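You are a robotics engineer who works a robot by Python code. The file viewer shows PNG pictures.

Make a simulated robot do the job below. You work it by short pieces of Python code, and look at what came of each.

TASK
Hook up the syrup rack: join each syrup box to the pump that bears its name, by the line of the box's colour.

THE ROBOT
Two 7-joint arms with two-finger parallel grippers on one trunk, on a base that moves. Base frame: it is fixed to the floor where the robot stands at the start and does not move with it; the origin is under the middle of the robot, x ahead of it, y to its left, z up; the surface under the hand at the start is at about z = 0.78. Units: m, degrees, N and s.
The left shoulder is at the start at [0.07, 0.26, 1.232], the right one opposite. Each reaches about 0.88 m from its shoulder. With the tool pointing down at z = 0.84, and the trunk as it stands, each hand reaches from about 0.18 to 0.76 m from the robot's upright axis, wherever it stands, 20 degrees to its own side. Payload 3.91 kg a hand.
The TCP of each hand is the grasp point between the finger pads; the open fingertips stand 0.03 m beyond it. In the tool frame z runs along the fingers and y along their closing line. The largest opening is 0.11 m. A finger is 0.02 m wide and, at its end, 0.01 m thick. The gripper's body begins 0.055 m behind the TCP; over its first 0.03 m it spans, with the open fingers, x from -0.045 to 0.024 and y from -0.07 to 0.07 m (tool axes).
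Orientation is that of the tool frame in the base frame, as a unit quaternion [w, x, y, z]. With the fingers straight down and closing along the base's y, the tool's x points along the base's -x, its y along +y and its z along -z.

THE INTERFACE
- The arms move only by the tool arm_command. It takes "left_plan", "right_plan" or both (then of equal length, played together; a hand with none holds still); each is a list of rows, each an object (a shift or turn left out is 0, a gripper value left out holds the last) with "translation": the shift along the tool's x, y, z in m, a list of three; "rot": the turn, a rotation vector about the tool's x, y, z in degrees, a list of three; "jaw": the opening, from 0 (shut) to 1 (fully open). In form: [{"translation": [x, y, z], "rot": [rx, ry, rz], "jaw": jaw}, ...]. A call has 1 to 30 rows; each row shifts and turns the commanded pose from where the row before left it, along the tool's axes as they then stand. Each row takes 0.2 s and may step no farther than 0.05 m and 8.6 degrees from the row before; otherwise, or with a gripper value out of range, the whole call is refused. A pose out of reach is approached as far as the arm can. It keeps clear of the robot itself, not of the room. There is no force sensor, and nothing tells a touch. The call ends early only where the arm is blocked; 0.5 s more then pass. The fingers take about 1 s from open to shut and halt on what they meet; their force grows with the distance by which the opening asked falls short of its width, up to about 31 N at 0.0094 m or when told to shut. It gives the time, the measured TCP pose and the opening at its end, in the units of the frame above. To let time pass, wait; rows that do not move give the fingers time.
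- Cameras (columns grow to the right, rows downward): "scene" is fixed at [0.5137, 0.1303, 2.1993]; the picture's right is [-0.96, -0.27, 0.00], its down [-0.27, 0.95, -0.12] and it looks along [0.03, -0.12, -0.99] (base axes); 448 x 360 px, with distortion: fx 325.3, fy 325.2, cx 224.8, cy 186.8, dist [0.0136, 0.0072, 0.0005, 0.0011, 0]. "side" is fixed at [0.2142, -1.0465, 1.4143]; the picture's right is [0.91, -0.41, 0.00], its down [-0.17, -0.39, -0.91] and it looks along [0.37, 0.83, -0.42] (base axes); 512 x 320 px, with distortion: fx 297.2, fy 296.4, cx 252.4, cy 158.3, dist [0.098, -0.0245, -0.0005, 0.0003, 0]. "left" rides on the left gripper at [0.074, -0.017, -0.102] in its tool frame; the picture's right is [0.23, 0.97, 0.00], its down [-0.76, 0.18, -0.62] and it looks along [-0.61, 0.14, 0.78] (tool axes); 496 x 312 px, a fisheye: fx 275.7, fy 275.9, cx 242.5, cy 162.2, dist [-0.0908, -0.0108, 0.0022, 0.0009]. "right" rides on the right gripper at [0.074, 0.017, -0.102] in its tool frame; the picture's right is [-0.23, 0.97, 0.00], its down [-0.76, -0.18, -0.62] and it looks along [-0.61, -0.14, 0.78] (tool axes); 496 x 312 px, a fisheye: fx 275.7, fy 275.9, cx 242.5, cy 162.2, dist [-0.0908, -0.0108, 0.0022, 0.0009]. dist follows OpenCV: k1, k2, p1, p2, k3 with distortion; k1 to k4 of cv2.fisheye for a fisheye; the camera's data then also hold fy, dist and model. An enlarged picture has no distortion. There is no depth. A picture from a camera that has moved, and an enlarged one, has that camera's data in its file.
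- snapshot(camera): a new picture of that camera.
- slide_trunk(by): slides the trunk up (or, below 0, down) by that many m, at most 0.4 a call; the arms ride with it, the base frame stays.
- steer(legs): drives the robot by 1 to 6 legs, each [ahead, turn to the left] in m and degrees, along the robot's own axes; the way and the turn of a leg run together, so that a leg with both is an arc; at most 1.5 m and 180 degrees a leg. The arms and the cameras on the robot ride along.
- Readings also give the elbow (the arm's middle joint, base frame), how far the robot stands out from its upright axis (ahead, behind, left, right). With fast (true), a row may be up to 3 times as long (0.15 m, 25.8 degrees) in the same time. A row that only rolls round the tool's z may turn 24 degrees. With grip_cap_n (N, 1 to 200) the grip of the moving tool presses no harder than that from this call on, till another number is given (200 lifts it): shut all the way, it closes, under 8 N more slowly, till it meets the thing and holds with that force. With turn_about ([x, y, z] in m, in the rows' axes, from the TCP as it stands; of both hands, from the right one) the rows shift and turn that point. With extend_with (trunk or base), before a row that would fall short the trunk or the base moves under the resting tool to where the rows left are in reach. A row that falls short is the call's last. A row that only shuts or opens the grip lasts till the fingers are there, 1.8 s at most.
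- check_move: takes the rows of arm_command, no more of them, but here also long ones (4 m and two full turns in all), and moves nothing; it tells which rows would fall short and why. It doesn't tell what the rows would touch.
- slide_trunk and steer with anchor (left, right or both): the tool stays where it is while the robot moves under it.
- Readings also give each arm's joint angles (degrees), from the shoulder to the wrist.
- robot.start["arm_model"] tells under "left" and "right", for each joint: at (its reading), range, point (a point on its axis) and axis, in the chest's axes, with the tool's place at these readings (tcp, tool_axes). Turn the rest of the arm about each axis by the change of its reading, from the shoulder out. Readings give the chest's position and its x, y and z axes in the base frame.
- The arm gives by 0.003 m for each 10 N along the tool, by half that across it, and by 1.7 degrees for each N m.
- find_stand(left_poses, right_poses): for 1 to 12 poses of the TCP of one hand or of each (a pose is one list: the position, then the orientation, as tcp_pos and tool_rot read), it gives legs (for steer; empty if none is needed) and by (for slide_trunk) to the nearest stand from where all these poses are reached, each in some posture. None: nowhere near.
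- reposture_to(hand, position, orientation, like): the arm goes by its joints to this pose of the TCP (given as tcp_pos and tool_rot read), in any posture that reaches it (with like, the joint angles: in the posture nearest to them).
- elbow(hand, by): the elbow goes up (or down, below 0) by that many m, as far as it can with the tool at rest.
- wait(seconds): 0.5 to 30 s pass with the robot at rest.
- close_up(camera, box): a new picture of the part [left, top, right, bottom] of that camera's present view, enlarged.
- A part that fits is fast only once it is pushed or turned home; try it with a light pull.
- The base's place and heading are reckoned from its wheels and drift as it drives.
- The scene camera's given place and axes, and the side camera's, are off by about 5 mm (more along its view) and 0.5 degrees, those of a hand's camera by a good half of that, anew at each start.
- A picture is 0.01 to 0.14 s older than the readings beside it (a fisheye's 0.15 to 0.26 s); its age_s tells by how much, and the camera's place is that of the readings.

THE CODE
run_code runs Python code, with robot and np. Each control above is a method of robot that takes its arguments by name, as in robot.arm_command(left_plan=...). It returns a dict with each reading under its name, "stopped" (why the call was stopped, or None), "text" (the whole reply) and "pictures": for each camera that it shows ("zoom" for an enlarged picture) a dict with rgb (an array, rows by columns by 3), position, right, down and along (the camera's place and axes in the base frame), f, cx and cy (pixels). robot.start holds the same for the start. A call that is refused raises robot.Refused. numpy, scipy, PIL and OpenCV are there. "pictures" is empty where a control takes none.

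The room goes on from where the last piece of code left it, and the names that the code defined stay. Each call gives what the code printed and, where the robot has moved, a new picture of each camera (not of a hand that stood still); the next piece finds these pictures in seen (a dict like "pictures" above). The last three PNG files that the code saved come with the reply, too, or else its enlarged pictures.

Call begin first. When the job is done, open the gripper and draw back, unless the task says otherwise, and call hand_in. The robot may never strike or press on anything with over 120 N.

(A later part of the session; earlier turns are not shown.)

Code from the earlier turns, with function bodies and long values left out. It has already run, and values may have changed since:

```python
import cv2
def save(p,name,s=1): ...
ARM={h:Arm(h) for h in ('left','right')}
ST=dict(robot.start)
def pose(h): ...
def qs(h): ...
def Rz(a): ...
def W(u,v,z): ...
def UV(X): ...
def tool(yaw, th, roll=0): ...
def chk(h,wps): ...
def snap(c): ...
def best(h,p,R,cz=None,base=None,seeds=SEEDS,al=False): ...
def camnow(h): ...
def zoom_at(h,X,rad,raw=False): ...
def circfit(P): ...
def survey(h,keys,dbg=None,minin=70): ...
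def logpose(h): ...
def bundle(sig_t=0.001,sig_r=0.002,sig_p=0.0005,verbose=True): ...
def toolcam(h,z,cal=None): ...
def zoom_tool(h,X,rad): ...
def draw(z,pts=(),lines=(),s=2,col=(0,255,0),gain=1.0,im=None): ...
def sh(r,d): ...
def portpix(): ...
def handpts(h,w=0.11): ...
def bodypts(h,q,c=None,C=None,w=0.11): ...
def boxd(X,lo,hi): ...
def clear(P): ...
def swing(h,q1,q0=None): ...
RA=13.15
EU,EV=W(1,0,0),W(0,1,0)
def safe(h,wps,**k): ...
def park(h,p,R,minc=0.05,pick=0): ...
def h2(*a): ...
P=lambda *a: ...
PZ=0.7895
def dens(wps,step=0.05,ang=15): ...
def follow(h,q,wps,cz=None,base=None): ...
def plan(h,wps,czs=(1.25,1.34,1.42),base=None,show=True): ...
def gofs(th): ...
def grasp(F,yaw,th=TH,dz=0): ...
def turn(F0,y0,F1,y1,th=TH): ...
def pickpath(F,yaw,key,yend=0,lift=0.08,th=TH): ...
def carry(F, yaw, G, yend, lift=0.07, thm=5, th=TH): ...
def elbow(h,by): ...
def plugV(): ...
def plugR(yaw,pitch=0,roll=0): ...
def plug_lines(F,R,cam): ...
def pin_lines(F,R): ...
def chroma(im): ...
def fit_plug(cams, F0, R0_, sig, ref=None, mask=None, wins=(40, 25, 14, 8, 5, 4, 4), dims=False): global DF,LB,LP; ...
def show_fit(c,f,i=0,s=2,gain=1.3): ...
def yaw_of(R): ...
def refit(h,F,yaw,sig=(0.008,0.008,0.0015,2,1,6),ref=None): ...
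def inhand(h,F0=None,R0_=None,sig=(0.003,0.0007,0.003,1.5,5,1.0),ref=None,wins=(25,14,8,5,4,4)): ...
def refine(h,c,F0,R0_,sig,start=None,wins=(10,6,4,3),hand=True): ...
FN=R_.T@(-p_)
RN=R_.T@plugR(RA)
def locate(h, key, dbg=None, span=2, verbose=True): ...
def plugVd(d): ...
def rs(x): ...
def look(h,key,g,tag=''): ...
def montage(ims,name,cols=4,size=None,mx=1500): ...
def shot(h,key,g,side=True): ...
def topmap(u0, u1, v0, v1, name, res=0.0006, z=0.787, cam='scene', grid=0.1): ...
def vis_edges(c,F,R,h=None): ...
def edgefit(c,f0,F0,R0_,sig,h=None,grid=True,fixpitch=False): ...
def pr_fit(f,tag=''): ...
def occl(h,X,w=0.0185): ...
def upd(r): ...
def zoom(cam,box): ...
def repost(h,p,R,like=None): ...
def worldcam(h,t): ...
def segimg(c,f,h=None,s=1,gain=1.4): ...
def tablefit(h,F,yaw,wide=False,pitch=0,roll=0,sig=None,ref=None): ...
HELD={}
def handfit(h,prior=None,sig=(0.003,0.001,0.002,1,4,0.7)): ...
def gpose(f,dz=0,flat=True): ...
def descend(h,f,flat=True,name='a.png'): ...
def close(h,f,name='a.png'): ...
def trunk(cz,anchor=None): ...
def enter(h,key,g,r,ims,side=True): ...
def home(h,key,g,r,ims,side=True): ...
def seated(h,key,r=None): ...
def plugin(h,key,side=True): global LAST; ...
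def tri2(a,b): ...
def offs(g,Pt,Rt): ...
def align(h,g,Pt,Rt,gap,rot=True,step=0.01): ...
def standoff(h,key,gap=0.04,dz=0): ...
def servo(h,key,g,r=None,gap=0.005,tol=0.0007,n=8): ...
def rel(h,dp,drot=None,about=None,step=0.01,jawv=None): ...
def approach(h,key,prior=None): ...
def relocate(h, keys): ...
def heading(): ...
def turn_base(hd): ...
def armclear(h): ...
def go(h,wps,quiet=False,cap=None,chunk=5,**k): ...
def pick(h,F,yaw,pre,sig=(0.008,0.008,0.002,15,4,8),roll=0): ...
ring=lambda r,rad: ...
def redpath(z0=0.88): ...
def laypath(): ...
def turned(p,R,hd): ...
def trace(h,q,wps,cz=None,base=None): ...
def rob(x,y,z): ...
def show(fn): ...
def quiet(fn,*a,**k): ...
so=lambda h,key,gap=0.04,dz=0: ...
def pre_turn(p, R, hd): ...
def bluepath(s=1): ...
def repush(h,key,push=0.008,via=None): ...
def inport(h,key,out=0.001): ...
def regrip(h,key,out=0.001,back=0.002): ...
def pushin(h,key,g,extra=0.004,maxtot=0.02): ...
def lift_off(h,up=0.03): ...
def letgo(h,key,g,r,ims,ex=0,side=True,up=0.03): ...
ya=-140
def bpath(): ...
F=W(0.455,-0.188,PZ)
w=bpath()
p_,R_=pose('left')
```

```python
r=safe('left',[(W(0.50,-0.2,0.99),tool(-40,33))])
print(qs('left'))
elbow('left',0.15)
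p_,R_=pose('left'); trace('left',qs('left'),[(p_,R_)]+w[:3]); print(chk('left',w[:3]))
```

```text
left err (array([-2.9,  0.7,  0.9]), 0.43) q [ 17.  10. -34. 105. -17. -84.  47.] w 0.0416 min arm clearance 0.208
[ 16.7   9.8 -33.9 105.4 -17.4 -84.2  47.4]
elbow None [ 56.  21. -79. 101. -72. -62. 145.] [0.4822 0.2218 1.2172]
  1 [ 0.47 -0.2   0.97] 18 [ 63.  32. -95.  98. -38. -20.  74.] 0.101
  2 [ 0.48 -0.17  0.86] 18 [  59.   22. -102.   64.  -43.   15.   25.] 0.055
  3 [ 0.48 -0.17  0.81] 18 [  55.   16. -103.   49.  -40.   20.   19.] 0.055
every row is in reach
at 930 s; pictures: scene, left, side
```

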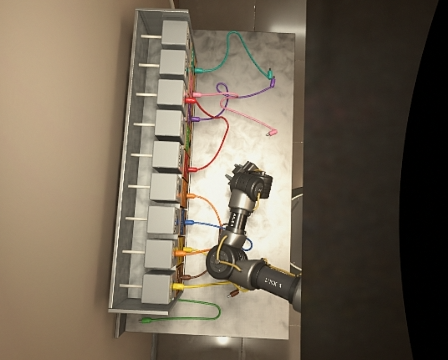

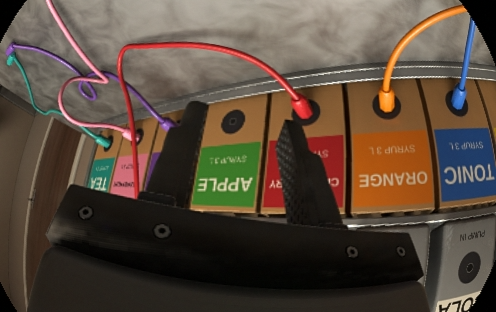

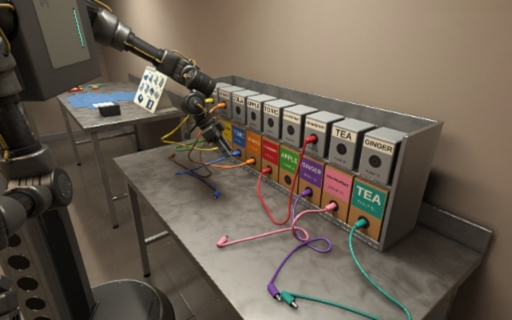

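```python
r=pick('left',F,ya,[w[0]])
print(r is not None, qs('left'))
```

```text
left err (array([ 0.7,  2.2, -1.5]), 0.28) q [  60.   22. -104.   64.  -41.   16.   26.] w 0.0416 min arm clearance 0.056
  table 100 120 1.01 [ 0.4516 -0.1873  0.7884] yaw -142.2 pitch 1.2 roll 1.0
  table 125 148 1.02 [ 0.4527 -0.1874  0.7891] yaw -141.9 pitch 1.0 roll 0.3
  table 112 141 1.02 [ 0.4529 -0.1878  0.7869] yaw -141.7 pitch 1.0 roll -0.4
  plug off nominal mm [ 0.9 -0.3 -2.5]
  hand 0.93 tip [ 45.1  -0.2 -20.4] mid [ 15.8   0.3 -20.4] yaw,pitch [-0.8  0. ] w 0.0183
True [  56.    14.7 -107.3   48.4  -38.8   22.9   19.6]
at 938 s; pictures: scene, left, side, a.png
```

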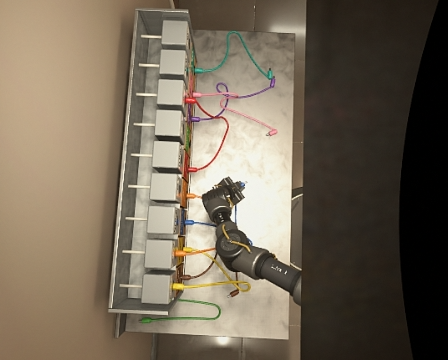

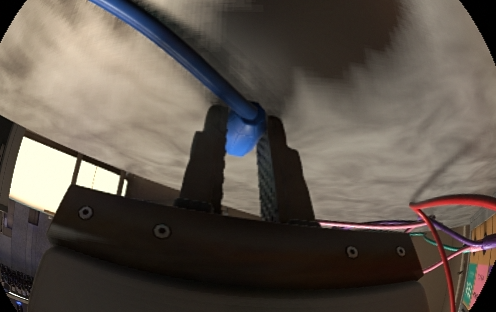

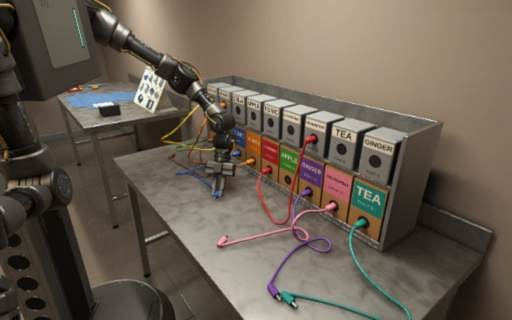

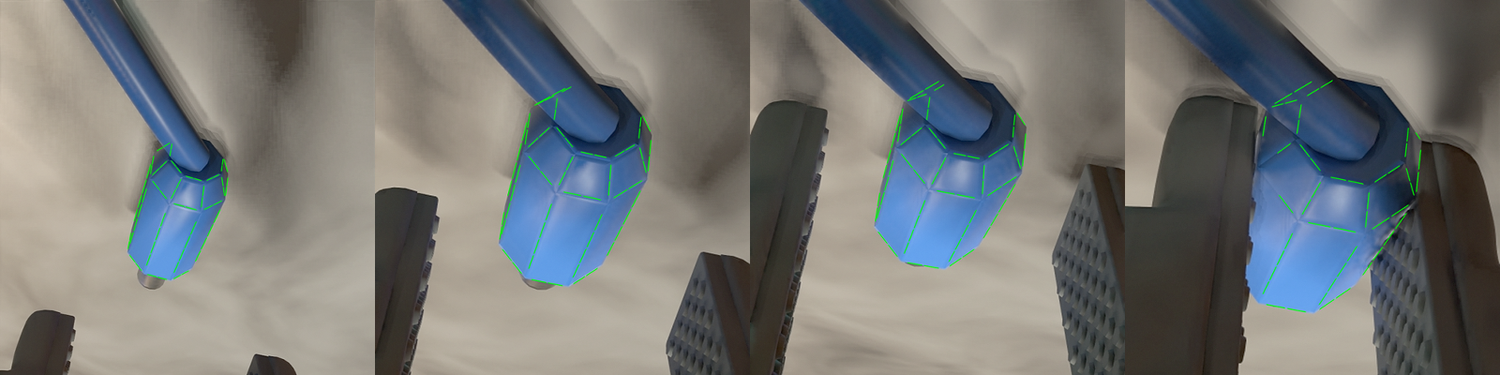

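```python
p,R=pose('left')
r=safe('left',[(p+np.array([0,0,0.08]),R),(W(0.47,-0.19,0.96),tool(-90,36)),(W(0.50,-0.2,1.0),tool(-42,36))],step=0.025,ang=6)
z=zoom('side',[140,80,320,230]); save(z,'b.png',2)
```

```text
left err (array([-1.3, -1.2, -2.1]), 0.37) q [ 52.  22. -74. 103. -69. -66. 138.] w 0.0184 min arm clearance 0.059
at 945 s; pictures: scene, left, side, b.png
```

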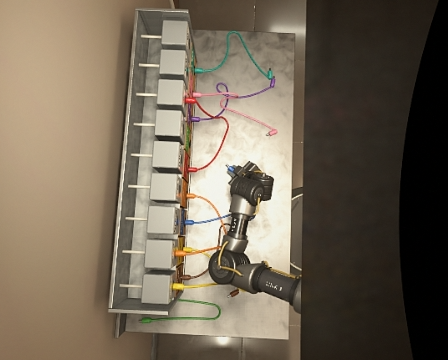

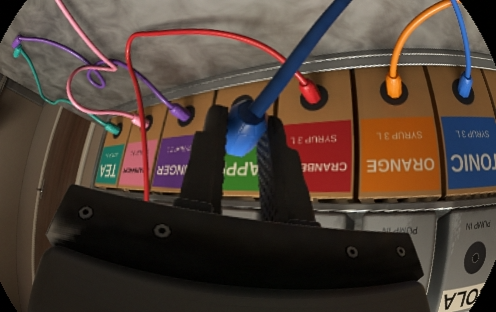

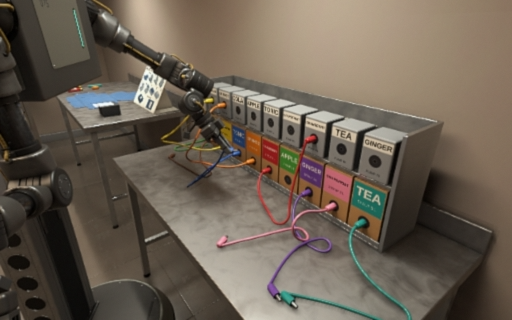

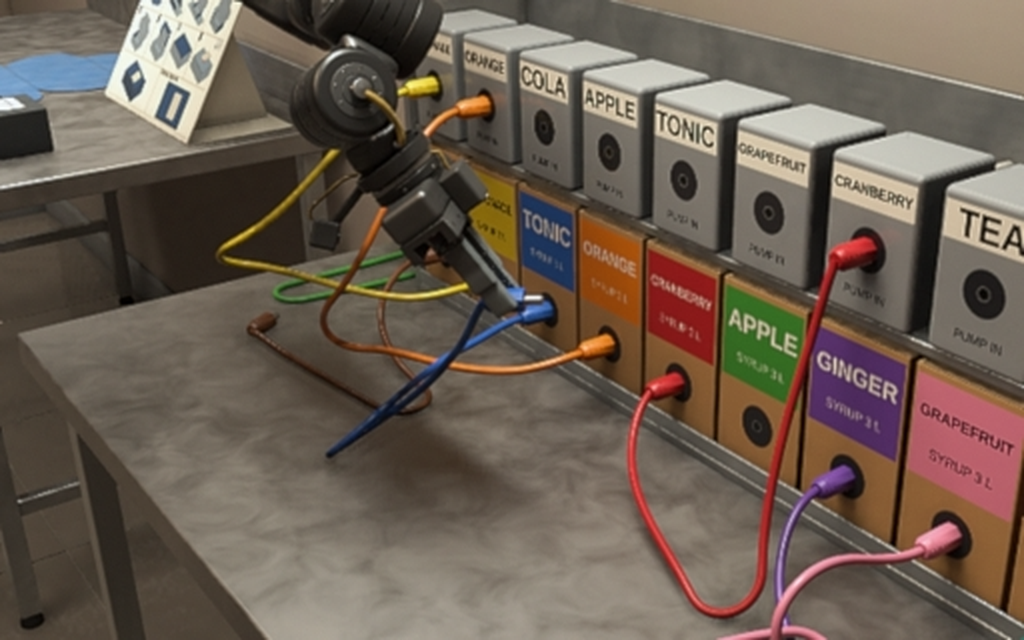

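```python
elbow('left',-0.12)
HELD['left']=handfit('left',HELD['left'],sig=(0.003,0.001,0.003,1,8,0.7))
r=safe('left',[(W(0.54,-0.22,1.05),tool(-18,35)),so('left',('p',4),0.06),standoff('left',('p',4))],step=0.025)
print(chk('left',[so('left',('p',4),-0.025)]))
if r: r=plugin('left',('p',4))
print(UV(pose('left')[0]),qs('left'))
```

```text
elbow None [ 23.  14. -36. 105. -49. -81.  81.] [0.3426 0.2411 1.0832]
  hand 0.99 tip [ 44.4  -0.3 -20.2] mid [ 15.1   0.1 -20.1] yaw,pitch [-0.8 -0.1] w 0.0183
tool tilt 33.1, clearance at home: fingers 4.4 body 21.5 mm
left err (array([-1.2,  2.7,  1.7]), 0.1) q [  39.    3.  -30.   86.  -34. -105.   92.] w 0.0184 min arm clearance 0.120
every row is in reach
  hand 0.95 tip [ 44.2  -0.4 -20.1] mid [ 14.9   0.1 -20. ] yaw,pitch [-0.9 -0.2] w 0.0184
  locate [(2, 96, [4.6, -1.4, 0.2]), (3, 120, [2.2, -1.8, 0.2]), (5, 120, [-5.0, -1.4, 0.9])] -> [-0.9 -2.2  0.4] [ 0.01  0.   -1.28]
start [-40.6   3.9   1.4] [ 0.5 -0. ] [  39.    3.  -30.   86.  -34. -105.   92.]
  hand 0.94 tip [ 44.6  -0.3 -20.2] mid [ 15.3   0.1 -20.2] yaw,pitch [-0.9 -0.1] w 0.0183
  at tip offset mm [-14.6  -0.1  -0.3] ang [0.1 0.1]
  at tip offset mm [-7.7 -0.9 -0.9] ang [0.1 0.1]
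  servo tip offset mm [-3.5 -1.6  0.4] ang [0.1 0.1]
  servo tip offset mm [-4.5  0.5 -0.3] ang [0.1 0.1]
  entered tip offset mm [ 3.6 -0.2  0.1] ang [-0.  0.]
  hand 0.93 tip [ 44.6  -0.3 -20.2] mid [ 15.3   0.2 -20.2] yaw,pitch [-0.8 -0.1] w 0.0183
  by new fit [ 3.8 -0.1 -0. ] [0.1 0. ]
  pushed tip offset mm [15.5 -0.1  0.1] ang [-0.2 -0.4]
  hand 0.95 tip [ 44.4  -0.1 -20.3] mid [ 15.1   0.2 -20.2] yaw,pitch [-0.5 -0.2] w 0.0183
  by new fit [15.5  0.2 -0.1]
  in port: face mm [ 0.2 -0.1  0.2] ang [0.44 0.72 0.25] fit 1.05
  after light pull:
  in port: face mm [-0.3 -0.1 -0. ] ang [-0.19 -0.88  0.7 ] fit 1.03
  seated ('p', 4) face offset mm [-0.32  0.   -0.09] ang [-0.46 -0.78  0.76] 1.03
ok True
[ 0.6368 -0.233   1.1059] [  43.1    1.7  -25.8   81.9  -32.9 -104.7   86.1]
at 965 s; pictures: scene, left, side, a.png
```

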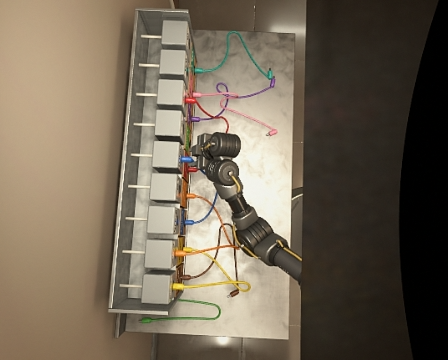

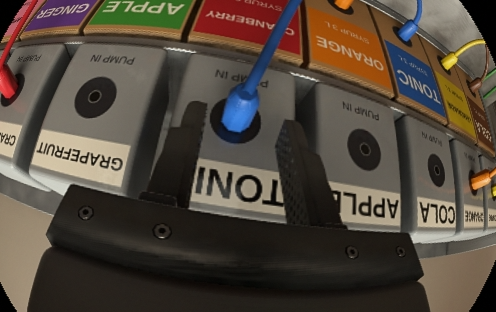

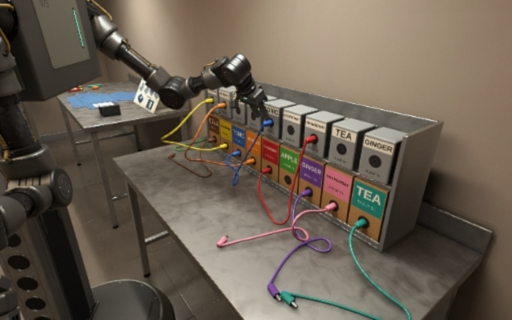

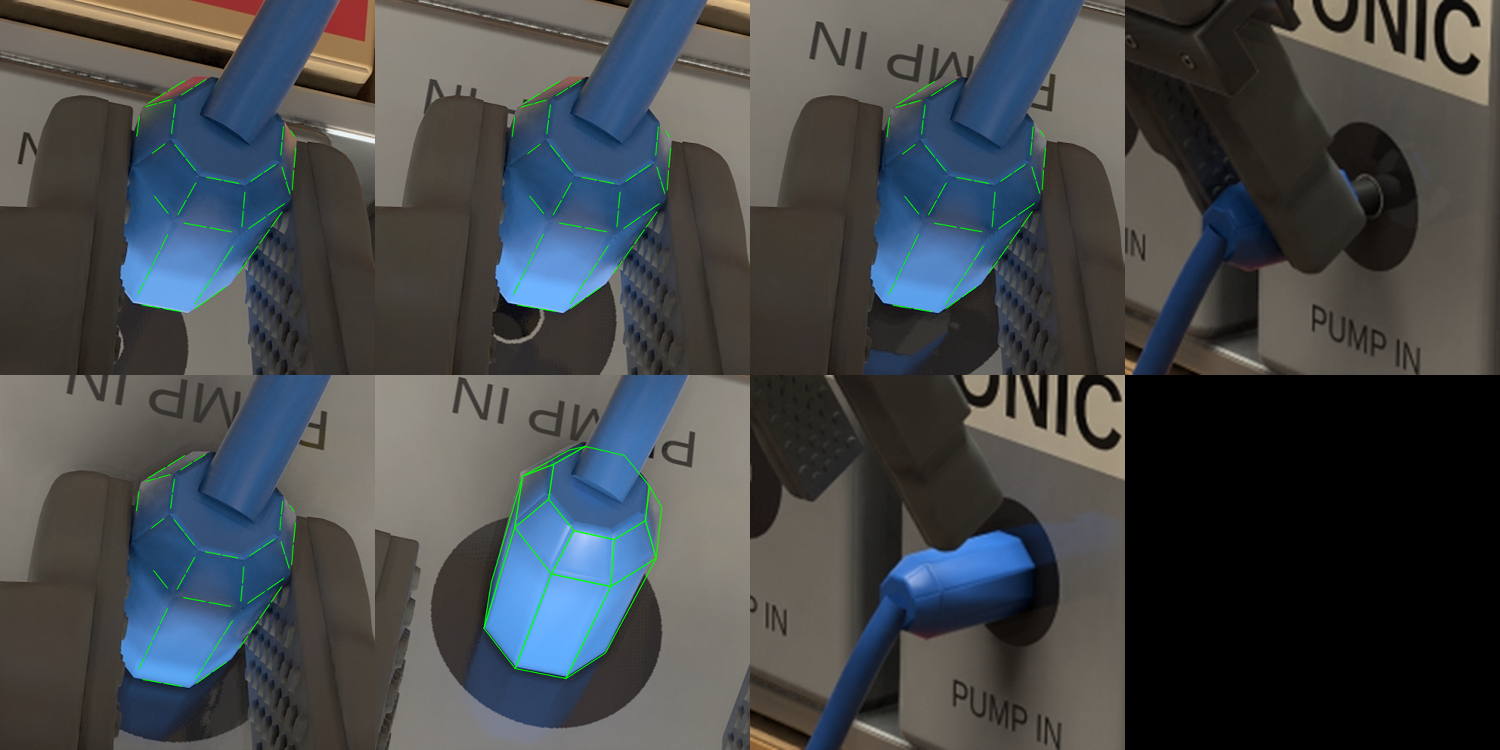

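```python
p,R=pose('left')
r=safe('left',[(p-0.04*EU+np.array([0,0,0.03]),tool(0,38)),(W(0.52,-0.2,1.15),tool(-25,48))])
topmap(0.3,0.95,-0.35,0.55,'a.png')
show(bodypts); show(clear)
F=W(0.857,0.405,PZ); ya=3
HELD['left']=dict(F=FN,R=RN)
for hd in (-20,-10,0,10):
    for cz in (1.05,1.12,1.2,1.26):
        m,q_=best('left',*grasp(F,ya),cz=cz,base=(0,0,hd)); print(hd,cz,m,None if q_ is None else np.round(q_))
```

```text
left err (array([-0.7, -1.5,  3.4]), 0.18) q [  28.    5.  -30.  120.  -40. -107.   76.] w 0.0414 min arm clearance 0.199
bodypts ['c', 'to L1', 'np', 'array + NULL|self', 'ST', "'chest position'", 'BINARY_SUBSCR', 'CALL', 'c', 'C', 'to L2', 'np', 'array + NULL|self', 'ST', "'chest axes'", 'BINARY_SUBSCR', 'CALL', 'T', 'C', 'ARM', 'h', 'BINARY_SUBSCR', 'fk + NULL|self', 'q', 'CALL', 'UNPACK_SEQUENCE', 'x, R', 'Ps, As', 'handpts + NULL', 'h, w', 'CALL', 'H', 'np', 'c_', 'H', 'None', 'None', 'BUILD_SLICE', 'None', '3', 'BUILD_SLICE', 'BUILD_TUPLE', 'BINARY_SUBSCR', 'R', 'T', '@', 'x', '+', 'H', 'None', 'None', 'BUILD_SLICE', '3', 'BUILD_TUPLE', 'BINARY_SUBSCR', 'BUILD_TUPLE', 'BINARY_SUBSCR', 'P', 'np', 'linspace + NULL|self', '0', '1', '5', 'CALL', 'GET_ITER', 't', 'SWAP', 'BUILD_LIST', 'SWAP', 'GET_ITER', 'to L4', 't', 'np', 'r_', 'Ps', '4', 'BINARY_SUBSCR', 'Ps', '3', 'BINARY_SUBSCR', 'Ps', '4', 'BINARY_SUBSCR', '-', 't', '*', '+', '0.065', 'BUILD_TUPLE', 'BINARY_SUBSCR', 'LIST_APPEND', 'to L3', 'END_FOR', 'SWAP', 't', '(0.33, 0.66)', 'GET_ITER', 't', 'SWAP', 'BUILD_LIST', 'SWAP', 'GET_ITER', 'to L6', 't', 'np', 'r_', 'Ps', '1', 'BINARY_SUBSCR', 'Ps', '3', 'BINARY_SUBSCR', 'Ps', '1', 'BINARY_SUBSCR', '-', 't', '*', '+', '0.06', 'BUILD_TUPLE', 'BINARY_SUBSCR', 'LIST_APPEND', 'to L5', 'END_FOR', 'SWAP', 't', '+', 'arm', 'np', 'vstack + NULL|self', 'P, arm',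 'BUILD_LIST', 'CALL', 'P, P', 'None', 'None', 'BUILD_SLICE', 'None', '3', 'BUILD_SLICE', 'BUILD_TUPLE', 'BINARY_SUBSCR', 'C', 'T', '@', 'c', '+', 'P', 'None', 'None', 'BUILD_SLICE', 'None', '3', 'BUILD_SLICE', 'BUILD_TUPLE', 'STORE_SUBSCR', 'P', 'RETURN_VALUE', 'SWAP', 'SWAP', 't', 'RERAISE', 'SWAP', 'SWAP', 't', 'RERAISE']
clear ['P', 'None', 'None', 'BUILD_SLICE', 'None', '3', 'BUILD_SLICE', 'BUILD_TUPLE', 'BINARY_SUBSCR', 'Rz + NULL', 'RA', 'CALL', '@', 'X', 'float + NULL', 'boxd + NULL', 'X', 'UF', '0.002', '-', '-0.75', '0.7', 'BUILD_LIST', 'BUILD_LIST', '(1.0, 0.285, 1.165)', 'LIST_EXTEND', 'CALL', 'P', 'None', 'None', 'BUILD_SLICE', '3', 'BUILD_TUPLE', 'BINARY_SUBSCR', '-', 'min + NULL|self', 'CALL', 'CALL', 'float + NULL', 'boxd + NULL', 'X', 'BUILD_LIST', '(0.24, -0.92, 0.5)', 'LIST_EXTEND', '1.0', '0.47', 'TZ', 'BUILD_LIST', 'CALL', 'P', 'None', 'None', 'BUILD_SLICE', '3', 'BUILD_TUPLE', 'BINARY_SUBSCR', '-', 'min + NULL|self', 'CALL', 'CALL', 'BUILD_TUPLE', 'RETURN_VALUE']
-20 1.05 28 [ 92.  85. -95.  72. -56. -11. 110.]
-20 1.12 40 [ 69.  83. -85.  70. -44. -10. 111.]
-20 1.2 50 [ 50.  77. -75.  62. -34.  -8. 110.]
-20 1.26 52 [ 23.  32.  53.  54. -23. -60.  -1.]
-10 1.05 31 [  96.   67. -104.   65.  -53.   -8.  113.]
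-10 1.12 38 [ 80.  66. -94.  61. -46.  -9. 110.]
-10 1.2 50 [ 34.  30.  34.  55. -28. -65.  11.]
-10 1.26 44 [ 34.  28.  35.  46. -17. -56.  -1.]
0 1.05 34 [ 54.  25.  23.  57. -37. -81.  20.]
0 1.12 44 [ 49.  26.  19.  52. -32. -71.  19.]
0 1.2 41 [ 46.  24.  18.  43. -19. -60.   6.]
0 1.26 25 [ 50.  21.  25.  27.  -4. -48. -14.]
10 1.05 39 [ 64.  17.   7.  41. -25. -72.  14.]
10 1.12 33 [ 60.  15.   9.  35. -12. -64.   1.]
10 1.2 -1 None
10 1.26 -1 None
at 968 s; pictures: scene, left, side, a.png
```

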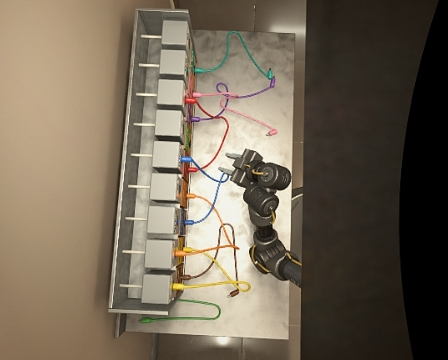

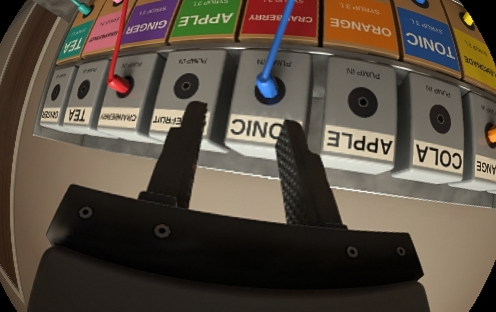

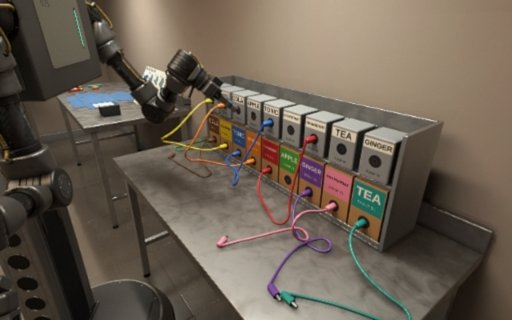

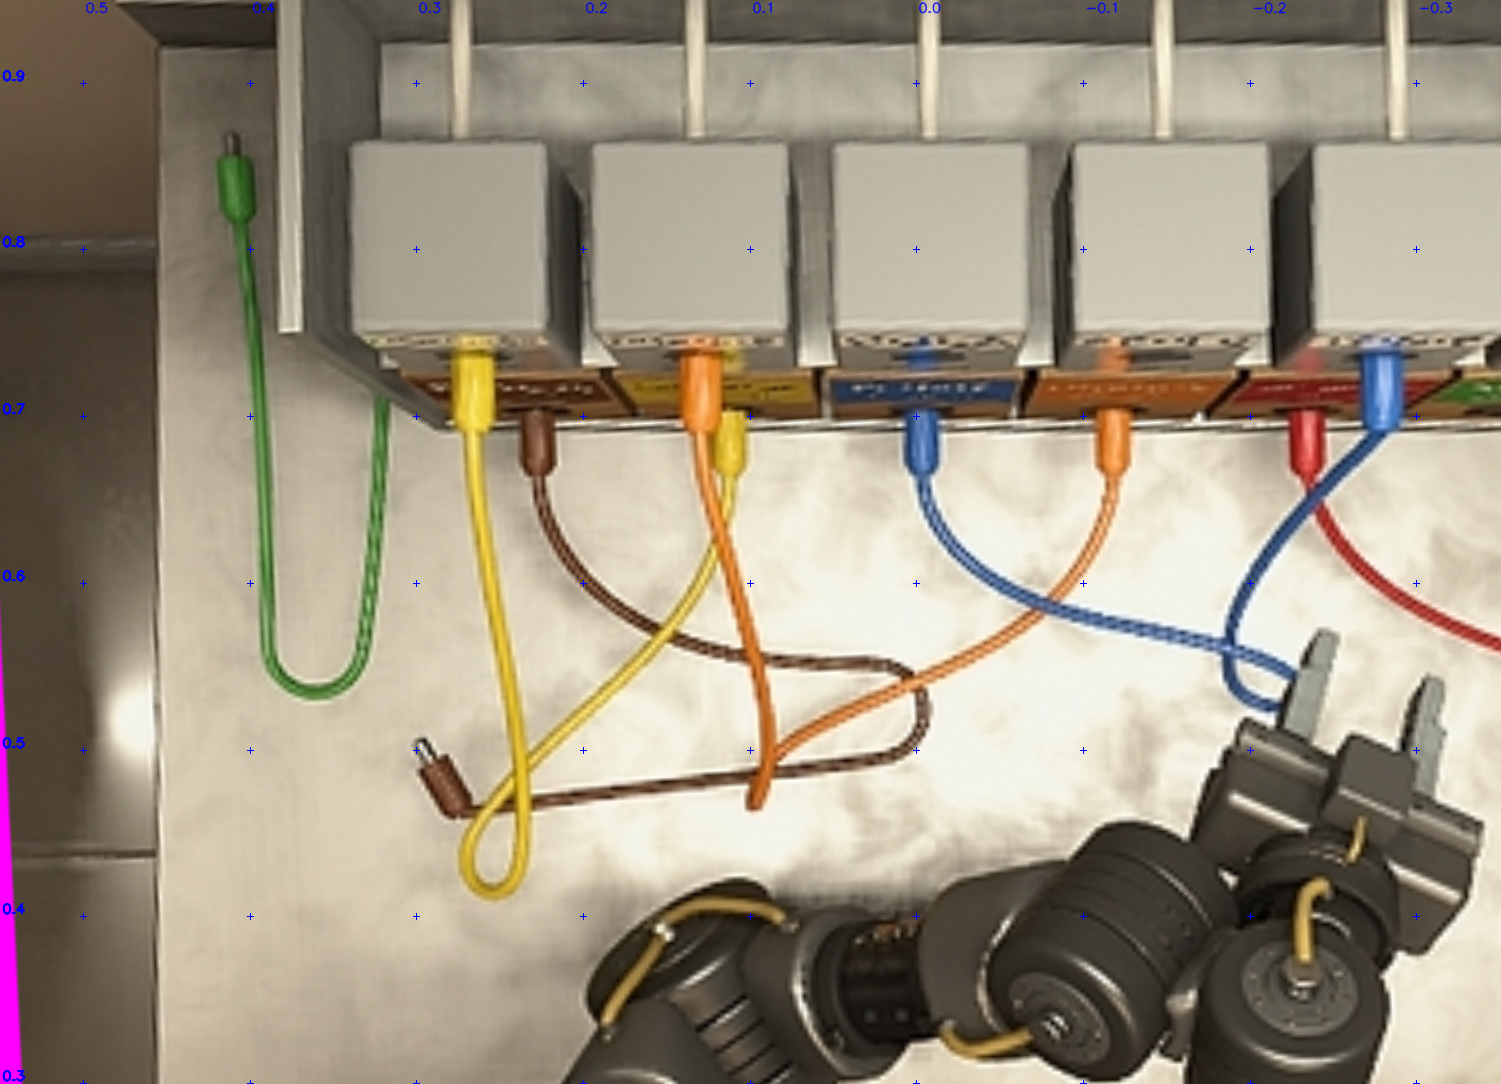

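```python
def polyl(P,n=6): 
    P=np.array([W(*x) for x in P]); return np.vstack([np.linspace(P[i],P[i+1],n) for i in range(len(P)-1)])
CAB=np.vstack([polyl([(0.69,0.21,1.056),(0.65,0.21,1.056),(0.58,0.21,1.02),(0.5,0.21,0.95),(0.42,0.23,0.89),(0.5,0.2,0.85),(0.6,0.13,0.84)]),
               polyl([(0.69,0.1,1.056),(0.65,0.1,1.056),(0.58,0.09,1.01),(0.5,0.08,0.92),(0.475,0.085,0.87)])])
def cabclear(h,q,cz=None,hd=None):
    c=np.array(ST['chest position']).copy(); C=np.array(ST['chest axes']).T
    if cz: c[2]=cz
    if hd is not None: C=Rz(hd)
    P=bodypts(h,q,c,C); return round(float((np.linalg.norm(P[:,None,:3]-CAB[None],axis=2)-P[:,3:4]).min()),3)
def trace(h,q,wps,cz=None,base=None):
    k0=0
    for n in range(2,len(wps)+1):
        m,k,Q,c=follow(h,q,wps[:n],cz=cz,base=base)
        print(' ',n-1,UV(wps[n-1][0]).round(2),m,np.round(Q[-1]),c,'lines',min(cabclear(h,x,cz,base[2] if base else None) for x in Q[max(k0-1,0):])); k0=len(Q)
        if m<0: break
r=safe('left',[(W(0.50,-0.22,1.03),tool(-45,33))])
elbow('left',0.2)
r=turn_base(-12)
p_,R_=pose('left'); print(UV(p_))
F=W(0.857,0.402,PZ)
w=[(W(0.56,0.0,1.15),tool(-50,33)),(W(0.62,0.25,1.22),tool(-40,36)),(W(0.70,0.43,1.12),tool(-20,33)),(W(0.76,0.42,1.0),tool(-5,33))]
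trace('left',qs('left'),[(p_,R_)]+w); print(chk('left',w))
```

```text
left err (array([ 0.6,  4.9, -2.2]), 0.4) q [ 17.  -0. -18. 106. -42. -89.  50.] w 0.0414 min arm clearance 0.187
elbow None [ 27.   5. -54. 102.  81. -92. -36.] [0.3391 0.1689 1.0867]
steer None [0.0032, -0.0013, -10.8] -12.2
[ 0.5296 -0.1364  1.0282]
  1 [0.56 0.   1.15] -1 [  18.    5.  -18.  125.   34. -111.  -31.] 0 lines 0.106
left hand would fall short: row 1, 2, 3, 4, 5, 6 (row 1: the arm would meet the robot's body; short by 0.101 m and 8.0 degrees; another posture of the arm reaches the last pose; with extend_with the robot looks for a place from which the rows are in reach)
at 973 s; pictures: scene, right, left, side
```

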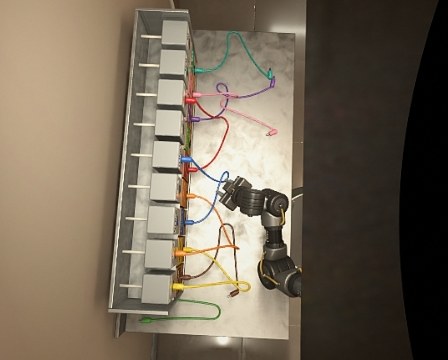

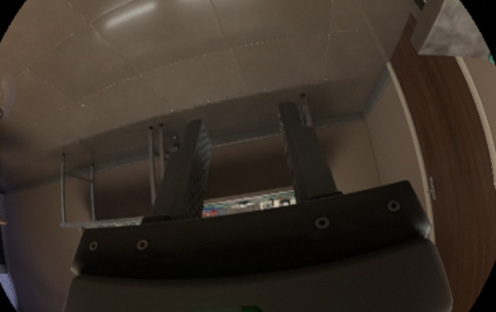

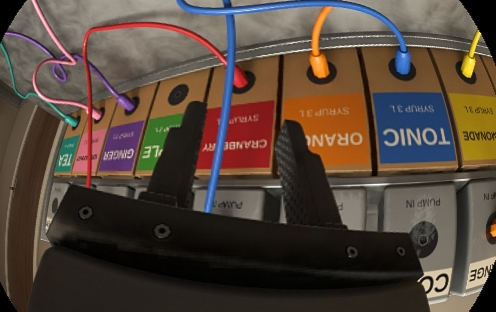

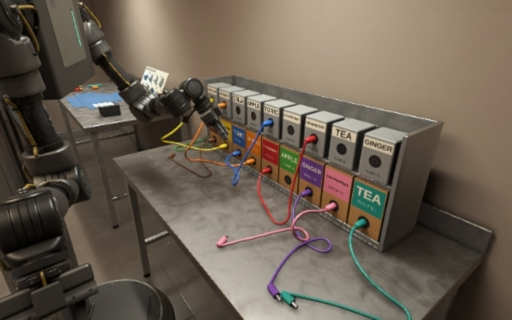

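```python
tp,tR=W(0.47,-0.18,1.12),tool(-55,33)
S=best('left',tp,tR,al=True)
for s in S[:4]: print(s[0],np.round(s[1]))
def swingc(h,q1):
    q0=qs(h); out=[]
    for t in np.linspace(0,1,15):
        q=q0+(np.array(q1)-q0)*t; P=bodypts(h,q); out.append((*clear(P),cabclear(h,q)))
    return np.min(out,axis=0).round(3)
qo=[s[1] for s in S if s[1][2]<-70 and s[1][4]<0][0]
print(swingc('left',qo))
q0=qs('left'); 
for t in np.linspace(0,1,6):
    x=ARM['left'].fk(q0+(qo-q0)*t)[0]; print(UV(np.array(ST['chest axes']).T@x+ST['chest position']).round(2))
```

```text
14 [  94.   12. -109.  116.  -61.  -36.  158.]
9 [  25.   -0.  -43.  117.   32. -106.  -13.]
[0.074 0.217 0.142]
[ 0.53 -0.14  1.03]
[ 0.55 -0.23  1.15]
[ 0.49 -0.32  1.24]
[ 0.41 -0.34  1.23]
[ 0.39 -0.3   1.17]
[ 0.47 -0.18  1.12]
at 973 s; pictures: none, as the robot has not moved
```

```python
r=safe('left',[(W(0.47,-0.17,1.03),tool(-40,30))])
print(swingc('left',qo))
repost('left',tp,tR,like=[float(x) for x in qo])
p_,R_=pose('left'); print(UV(p_),qs('left'))
w=[(W(0.56,0.0,1.15),tool(-55,33)),(W(0.62,0.25,1.22),tool(-45,36)),(W(0.70,0.43,1.12),tool(-25,33)),(W(0.76,0.42,1.0),tool(-8,33))]
trace('left',qs('left'),[(p_,R_)]+w); print(chk('left',w))
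```

```text
left err (array([-3.4,  1.4,  0.4]), 0.49) q [ 32.   8. -70. 106.  68. -98.  -9.] w 0.0414 min arm clearance 0.234
[0.137 0.219 0.139]
repost None (array([-0.7,  0.3,  0.4]), 0.29) [  92.   13. -106.  116.  -64.  -37.  158.]
[ 0.4693 -0.1797  1.1204] [  91.5   13.  -105.7  115.5  -63.5  -36.6  157.6]
  1 [0.56 0.   1.15] 13 [  97.   49. -110.  127.  -51.  -28.  130.] 0.157 lines 0.099
  2 [0.62 0.25 1.22] 13 [ 80.  90. -75. 123. -59.  -5. 103.] 0.156 lines 0.083
  3 [0.7  0.43 1.12] 13 [  6.  96. -31.  93. -32.   3.  94.] 0.137 lines 0.113
  4 [0.76 0.42 1.  ] 13 [ 47.  75. -74.  73. -30.  -9. 100.] 0.103 lines 0.145
every row is in reach
at 978 s; pictures: scene, left, side
```

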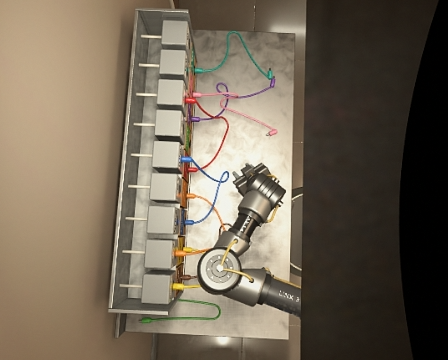

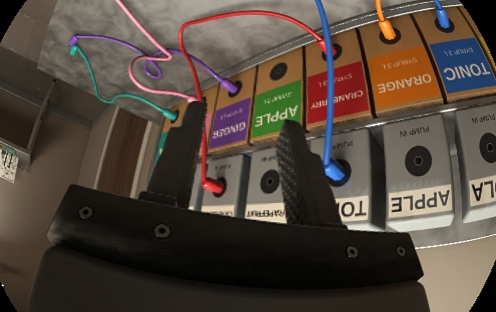

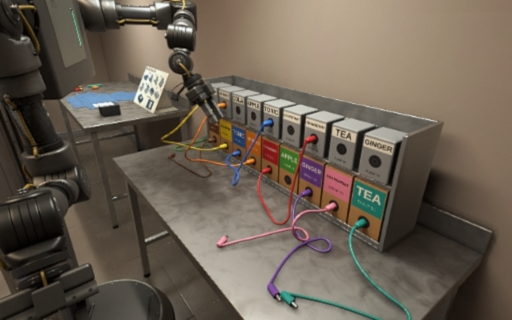

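```python
relocate('left',[('p',3),('p',5),('b',5)])
w=[(W(0.56,0.0,1.15),tool(-55,33)),(W(0.62,0.25,1.22),tool(-45,36)),(W(0.70,0.43,1.12),tool(-25,33)),(W(0.76,0.42,1.0),tool(-8,33))]
r=safe('left',w)
trunk(1.24,anchor='left')
F=W(0.857,0.402,PZ); ya=3
p_,R_=pose('left'); print(UV(p_),UV(pose('right')[0]))
w=[grasp(F,ya,dz=0.05),grasp(F,ya)]
trace('left',qs('left'),[(p_,R_)]+w); print(chk('left',w))
```

```text
residual mm [[-1.4, -3.1, 1.2], [-8.7, -0.3, 2.2], [-8.3, -0.9, 4.6]]
correction 1.86 [  2.6 -20.9   0. ]
left err (array([-1.4,  0.7, -0.4]), 0.33) q [  71.   72. -109.   69.  -21.   -2.  107.] w 0.0414 min arm clearance 0.104
trunk None [ 0.001 -0.007  1.241]
[0.7589 0.4206 0.9996] [-0.0608 -0.6778  0.8042]
  1 [0.83 0.4  0.86] 30 [ 68.  63. -88.  54. -38.  -8. 106.] 0.053 lines 0.131
  2 [0.83 0.4  0.81] 30 [ 61.  58. -85.  46. -33.  -5. 103.] 0.05 lines 0.126
every row is in reach
at 991 s; pictures: scene, right, left, side, 1990_zoom.png, 1991_zoom.png, 1992_zoom.png
```

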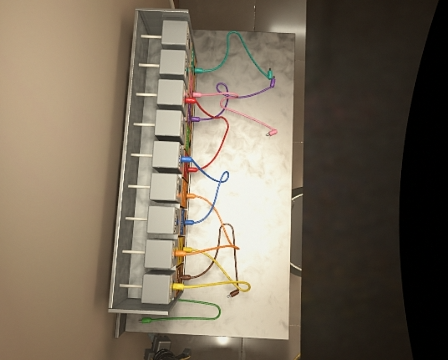

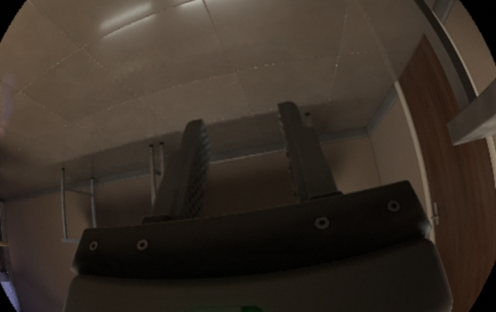

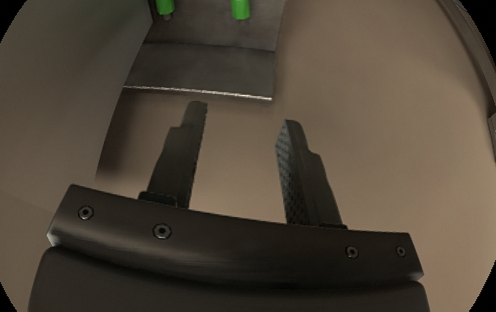

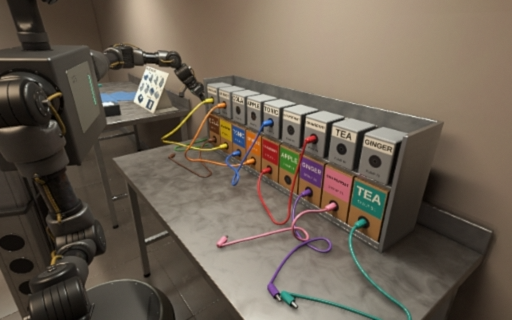

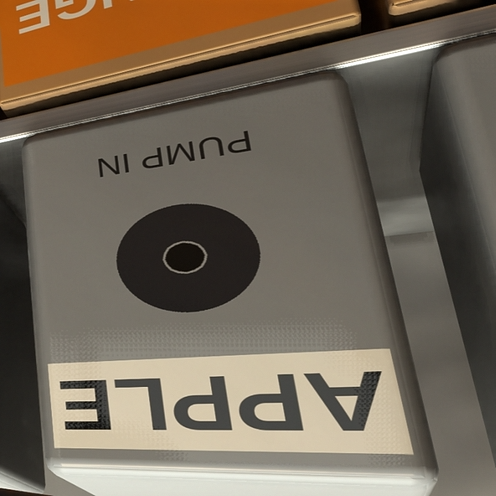

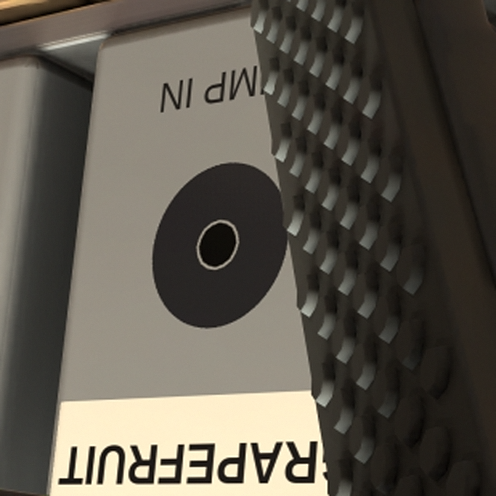

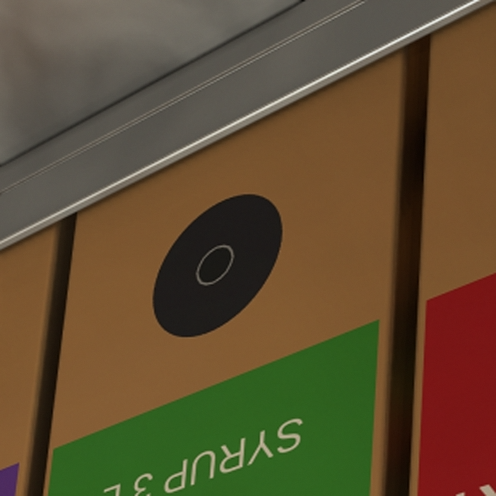

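```python
r=safe('left',[grasp(F,ya,dz=0.09)],step=0.02)
def orthoview(h,X,rad=0.06,name='a.png',zz=None):
    z_=zoom_at(h,X,rad)
    u0,v0,_=UV(X); n=500; res=2*rad*1.2/n
    jj,ii=np.meshgrid(np.arange(n),np.arange(n))
    U=u0+(n/2-ii)*res; V=v0+(n/2-jj)*res
    P=np.stack([U,V,np.full(U.shape,zz or PZ)],-1).reshape(-1,3)@Rz(RA).T
    D=P-np.array(z_['position']); x=D@np.array(z_['right']); y=D@np.array(z_['down']); d=D@np.array(z_['along'])
    mx=(z_['cx']+z_['f']*x/d).reshape(n,n).astype(np.float32); my=(z_['cy']+z_['f']*y/d).reshape(n,n).astype(np.float32)
    im=cv2.remap(np.ascontiguousarray(z_['rgb']),mx,my,cv2.INTER_LINEAR)
    for uu in np.arange(round(u0,2)-0.1,u0+0.1,0.02):
        for vv in np.arange(round(v0,2)-0.1,v0+0.1,0.02):
            px,py=int(n/2-(vv-v0)/res),int(n/2-(uu-u0)/res)
            cv2.drawMarker(im,(px,py),(255,0,255),0,6,1)
            if abs(uu-round(u0,2))<1e-6: cv2.putText(im,'%.2f'%vv,(px-15,12),0,0.4,(255,255,0),1)
        cv2.putText(im,'%.2f'%uu,(2,int(n/2-(uu-u0)/res)),0,0.4,(255,255,0),1)
    return im
import cv2
montage([orthoview('left',F-0.01*EU),snap('left')['rgb']],'a.png',cols=2)
```

```text
left err (array([ 1.5, -0.8, -0.7]), 0.22) q [  80.   65. -103.   59.  -39.   -6.  113.] w 0.0414 min arm clearance 0.050
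at 994 s; pictures: scene, left, side, a.png
```

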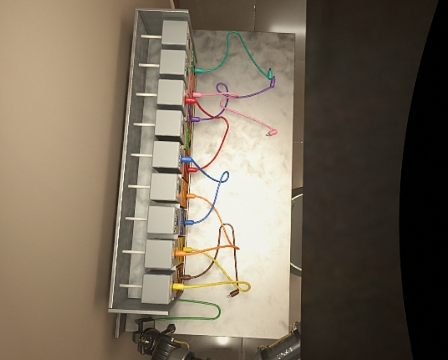

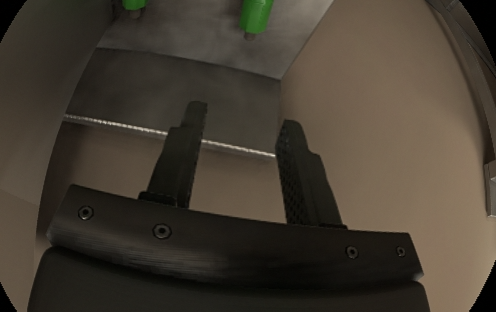

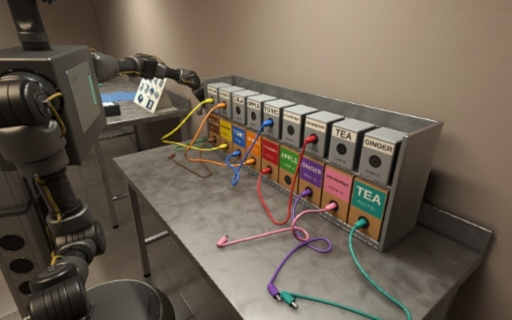

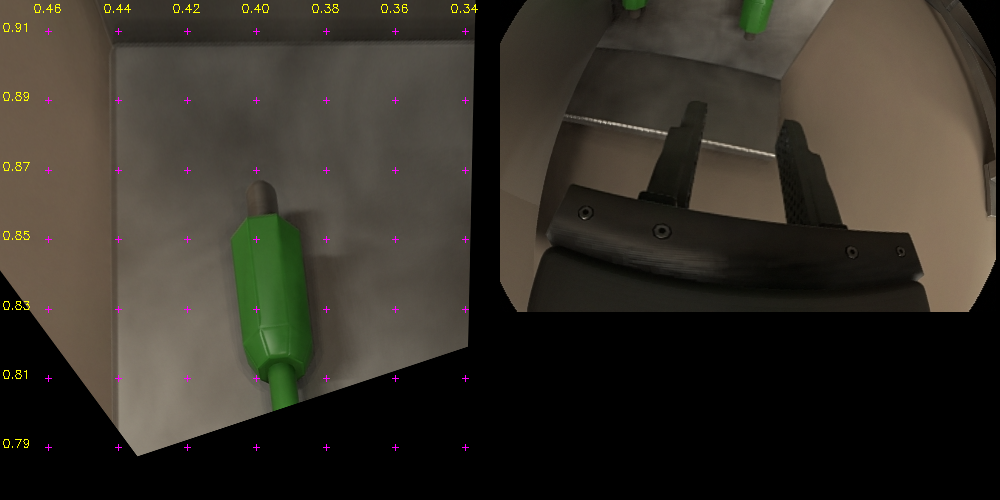

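```python
F=W(0.848,0.398,PZ); ya=7
r=pick('left',F,ya,[])
print(r is not None, qs('left'))
```

```text
left err (array([-0.2,  1.7,  2. ]), 0.33) q [  76.   64. -105.   60.  -35.   -9.  119.] w 0.0414 min arm clearance 0.041
  table 114 125 0.98 [0.8486 0.3999 0.7894] yaw 6.7 pitch 0.9 roll -0.6
  table 140 159 0.95 [0.8475 0.4003 0.7912] yaw 6.6 pitch 1.9 roll -0.9
  table 106 139 0.97 [0.8464 0.3995 0.7884] yaw 6.7 pitch 1.7 roll -0.6
  plug off nominal mm [-0.3 -1.3 -1.2]
  hand 0.93 tip [ 42.5   0.6 -20.6] mid [ 13.2   0.4 -20.3] yaw,pitch [ 0.4 -0.5] w 0.0182
True [  68.6   59.6 -104.    53.1  -27.8   -6.6  118.9]
at 997 s; pictures: scene, left, side, a.png
```

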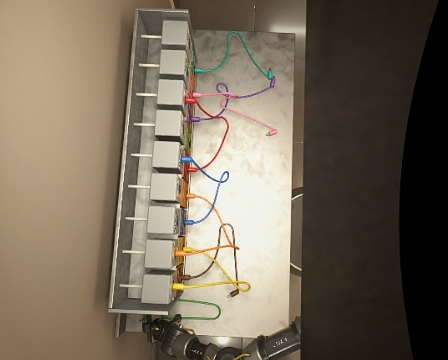

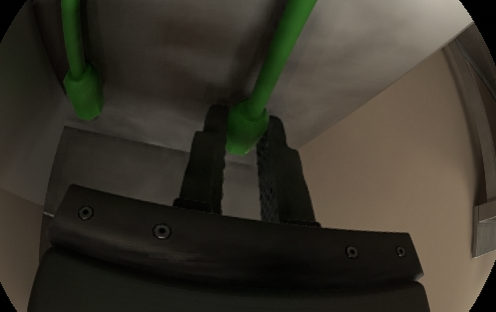

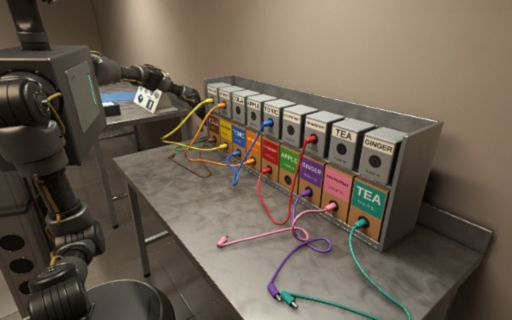

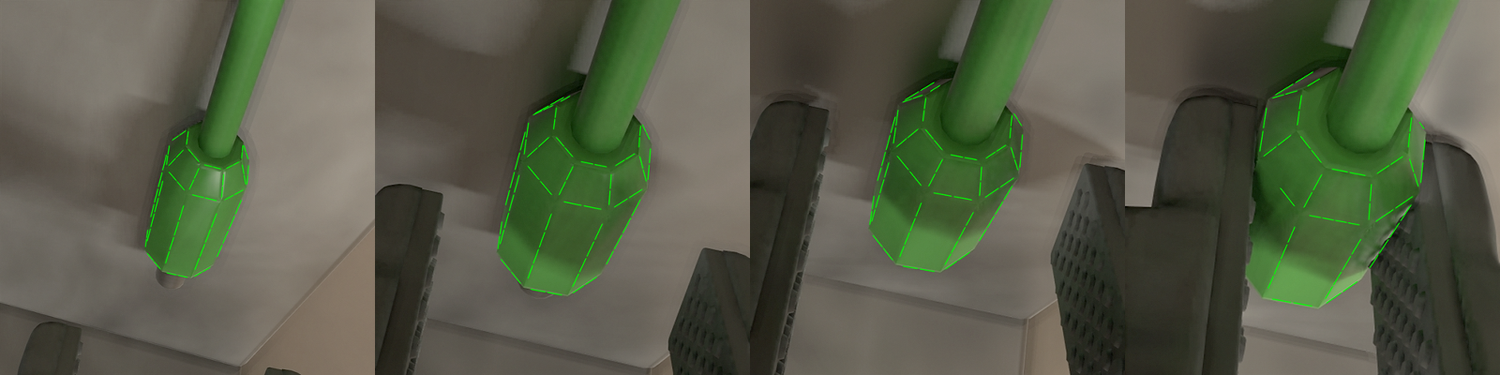

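```python
p,R=pose('left')
w=[(p+np.array([0,0,0.08]),R),(W(0.80,0.41,1.0),tool(0,44)),(W(0.79,0.40,1.15),tool(-8,60))]
trace('left',qs('left'),[(p,R)]+w)
r=safe('left',w,step=0.025,ang=5)
z=zoom('side',[130,70,270,190]); save(z,'b.png',2)
```

```text
1 [0.82 0.4  0.89] 42 [ 70.  67. -86.  63. -42. -14. 112.] 0.046 lines 0.121
  2 [0.8  0.41 1.  ] 42 [ 78.  80. -85.  82. -41. -18. 108.] 0.046 lines 0.126
  3 [0.79 0.4  1.15] 42 [ 74.  89. -65.  94. -42. -17. 101.] 0.046 lines 0.127
left err (array([ 4.4, -2.6, -0.7]), 0.55) q [ 94.  88. -85.  93. -42. -18. 101.] w 0.0181 min arm clearance 0.051
at 1004 s; pictures: scene, left, side, b.png
```

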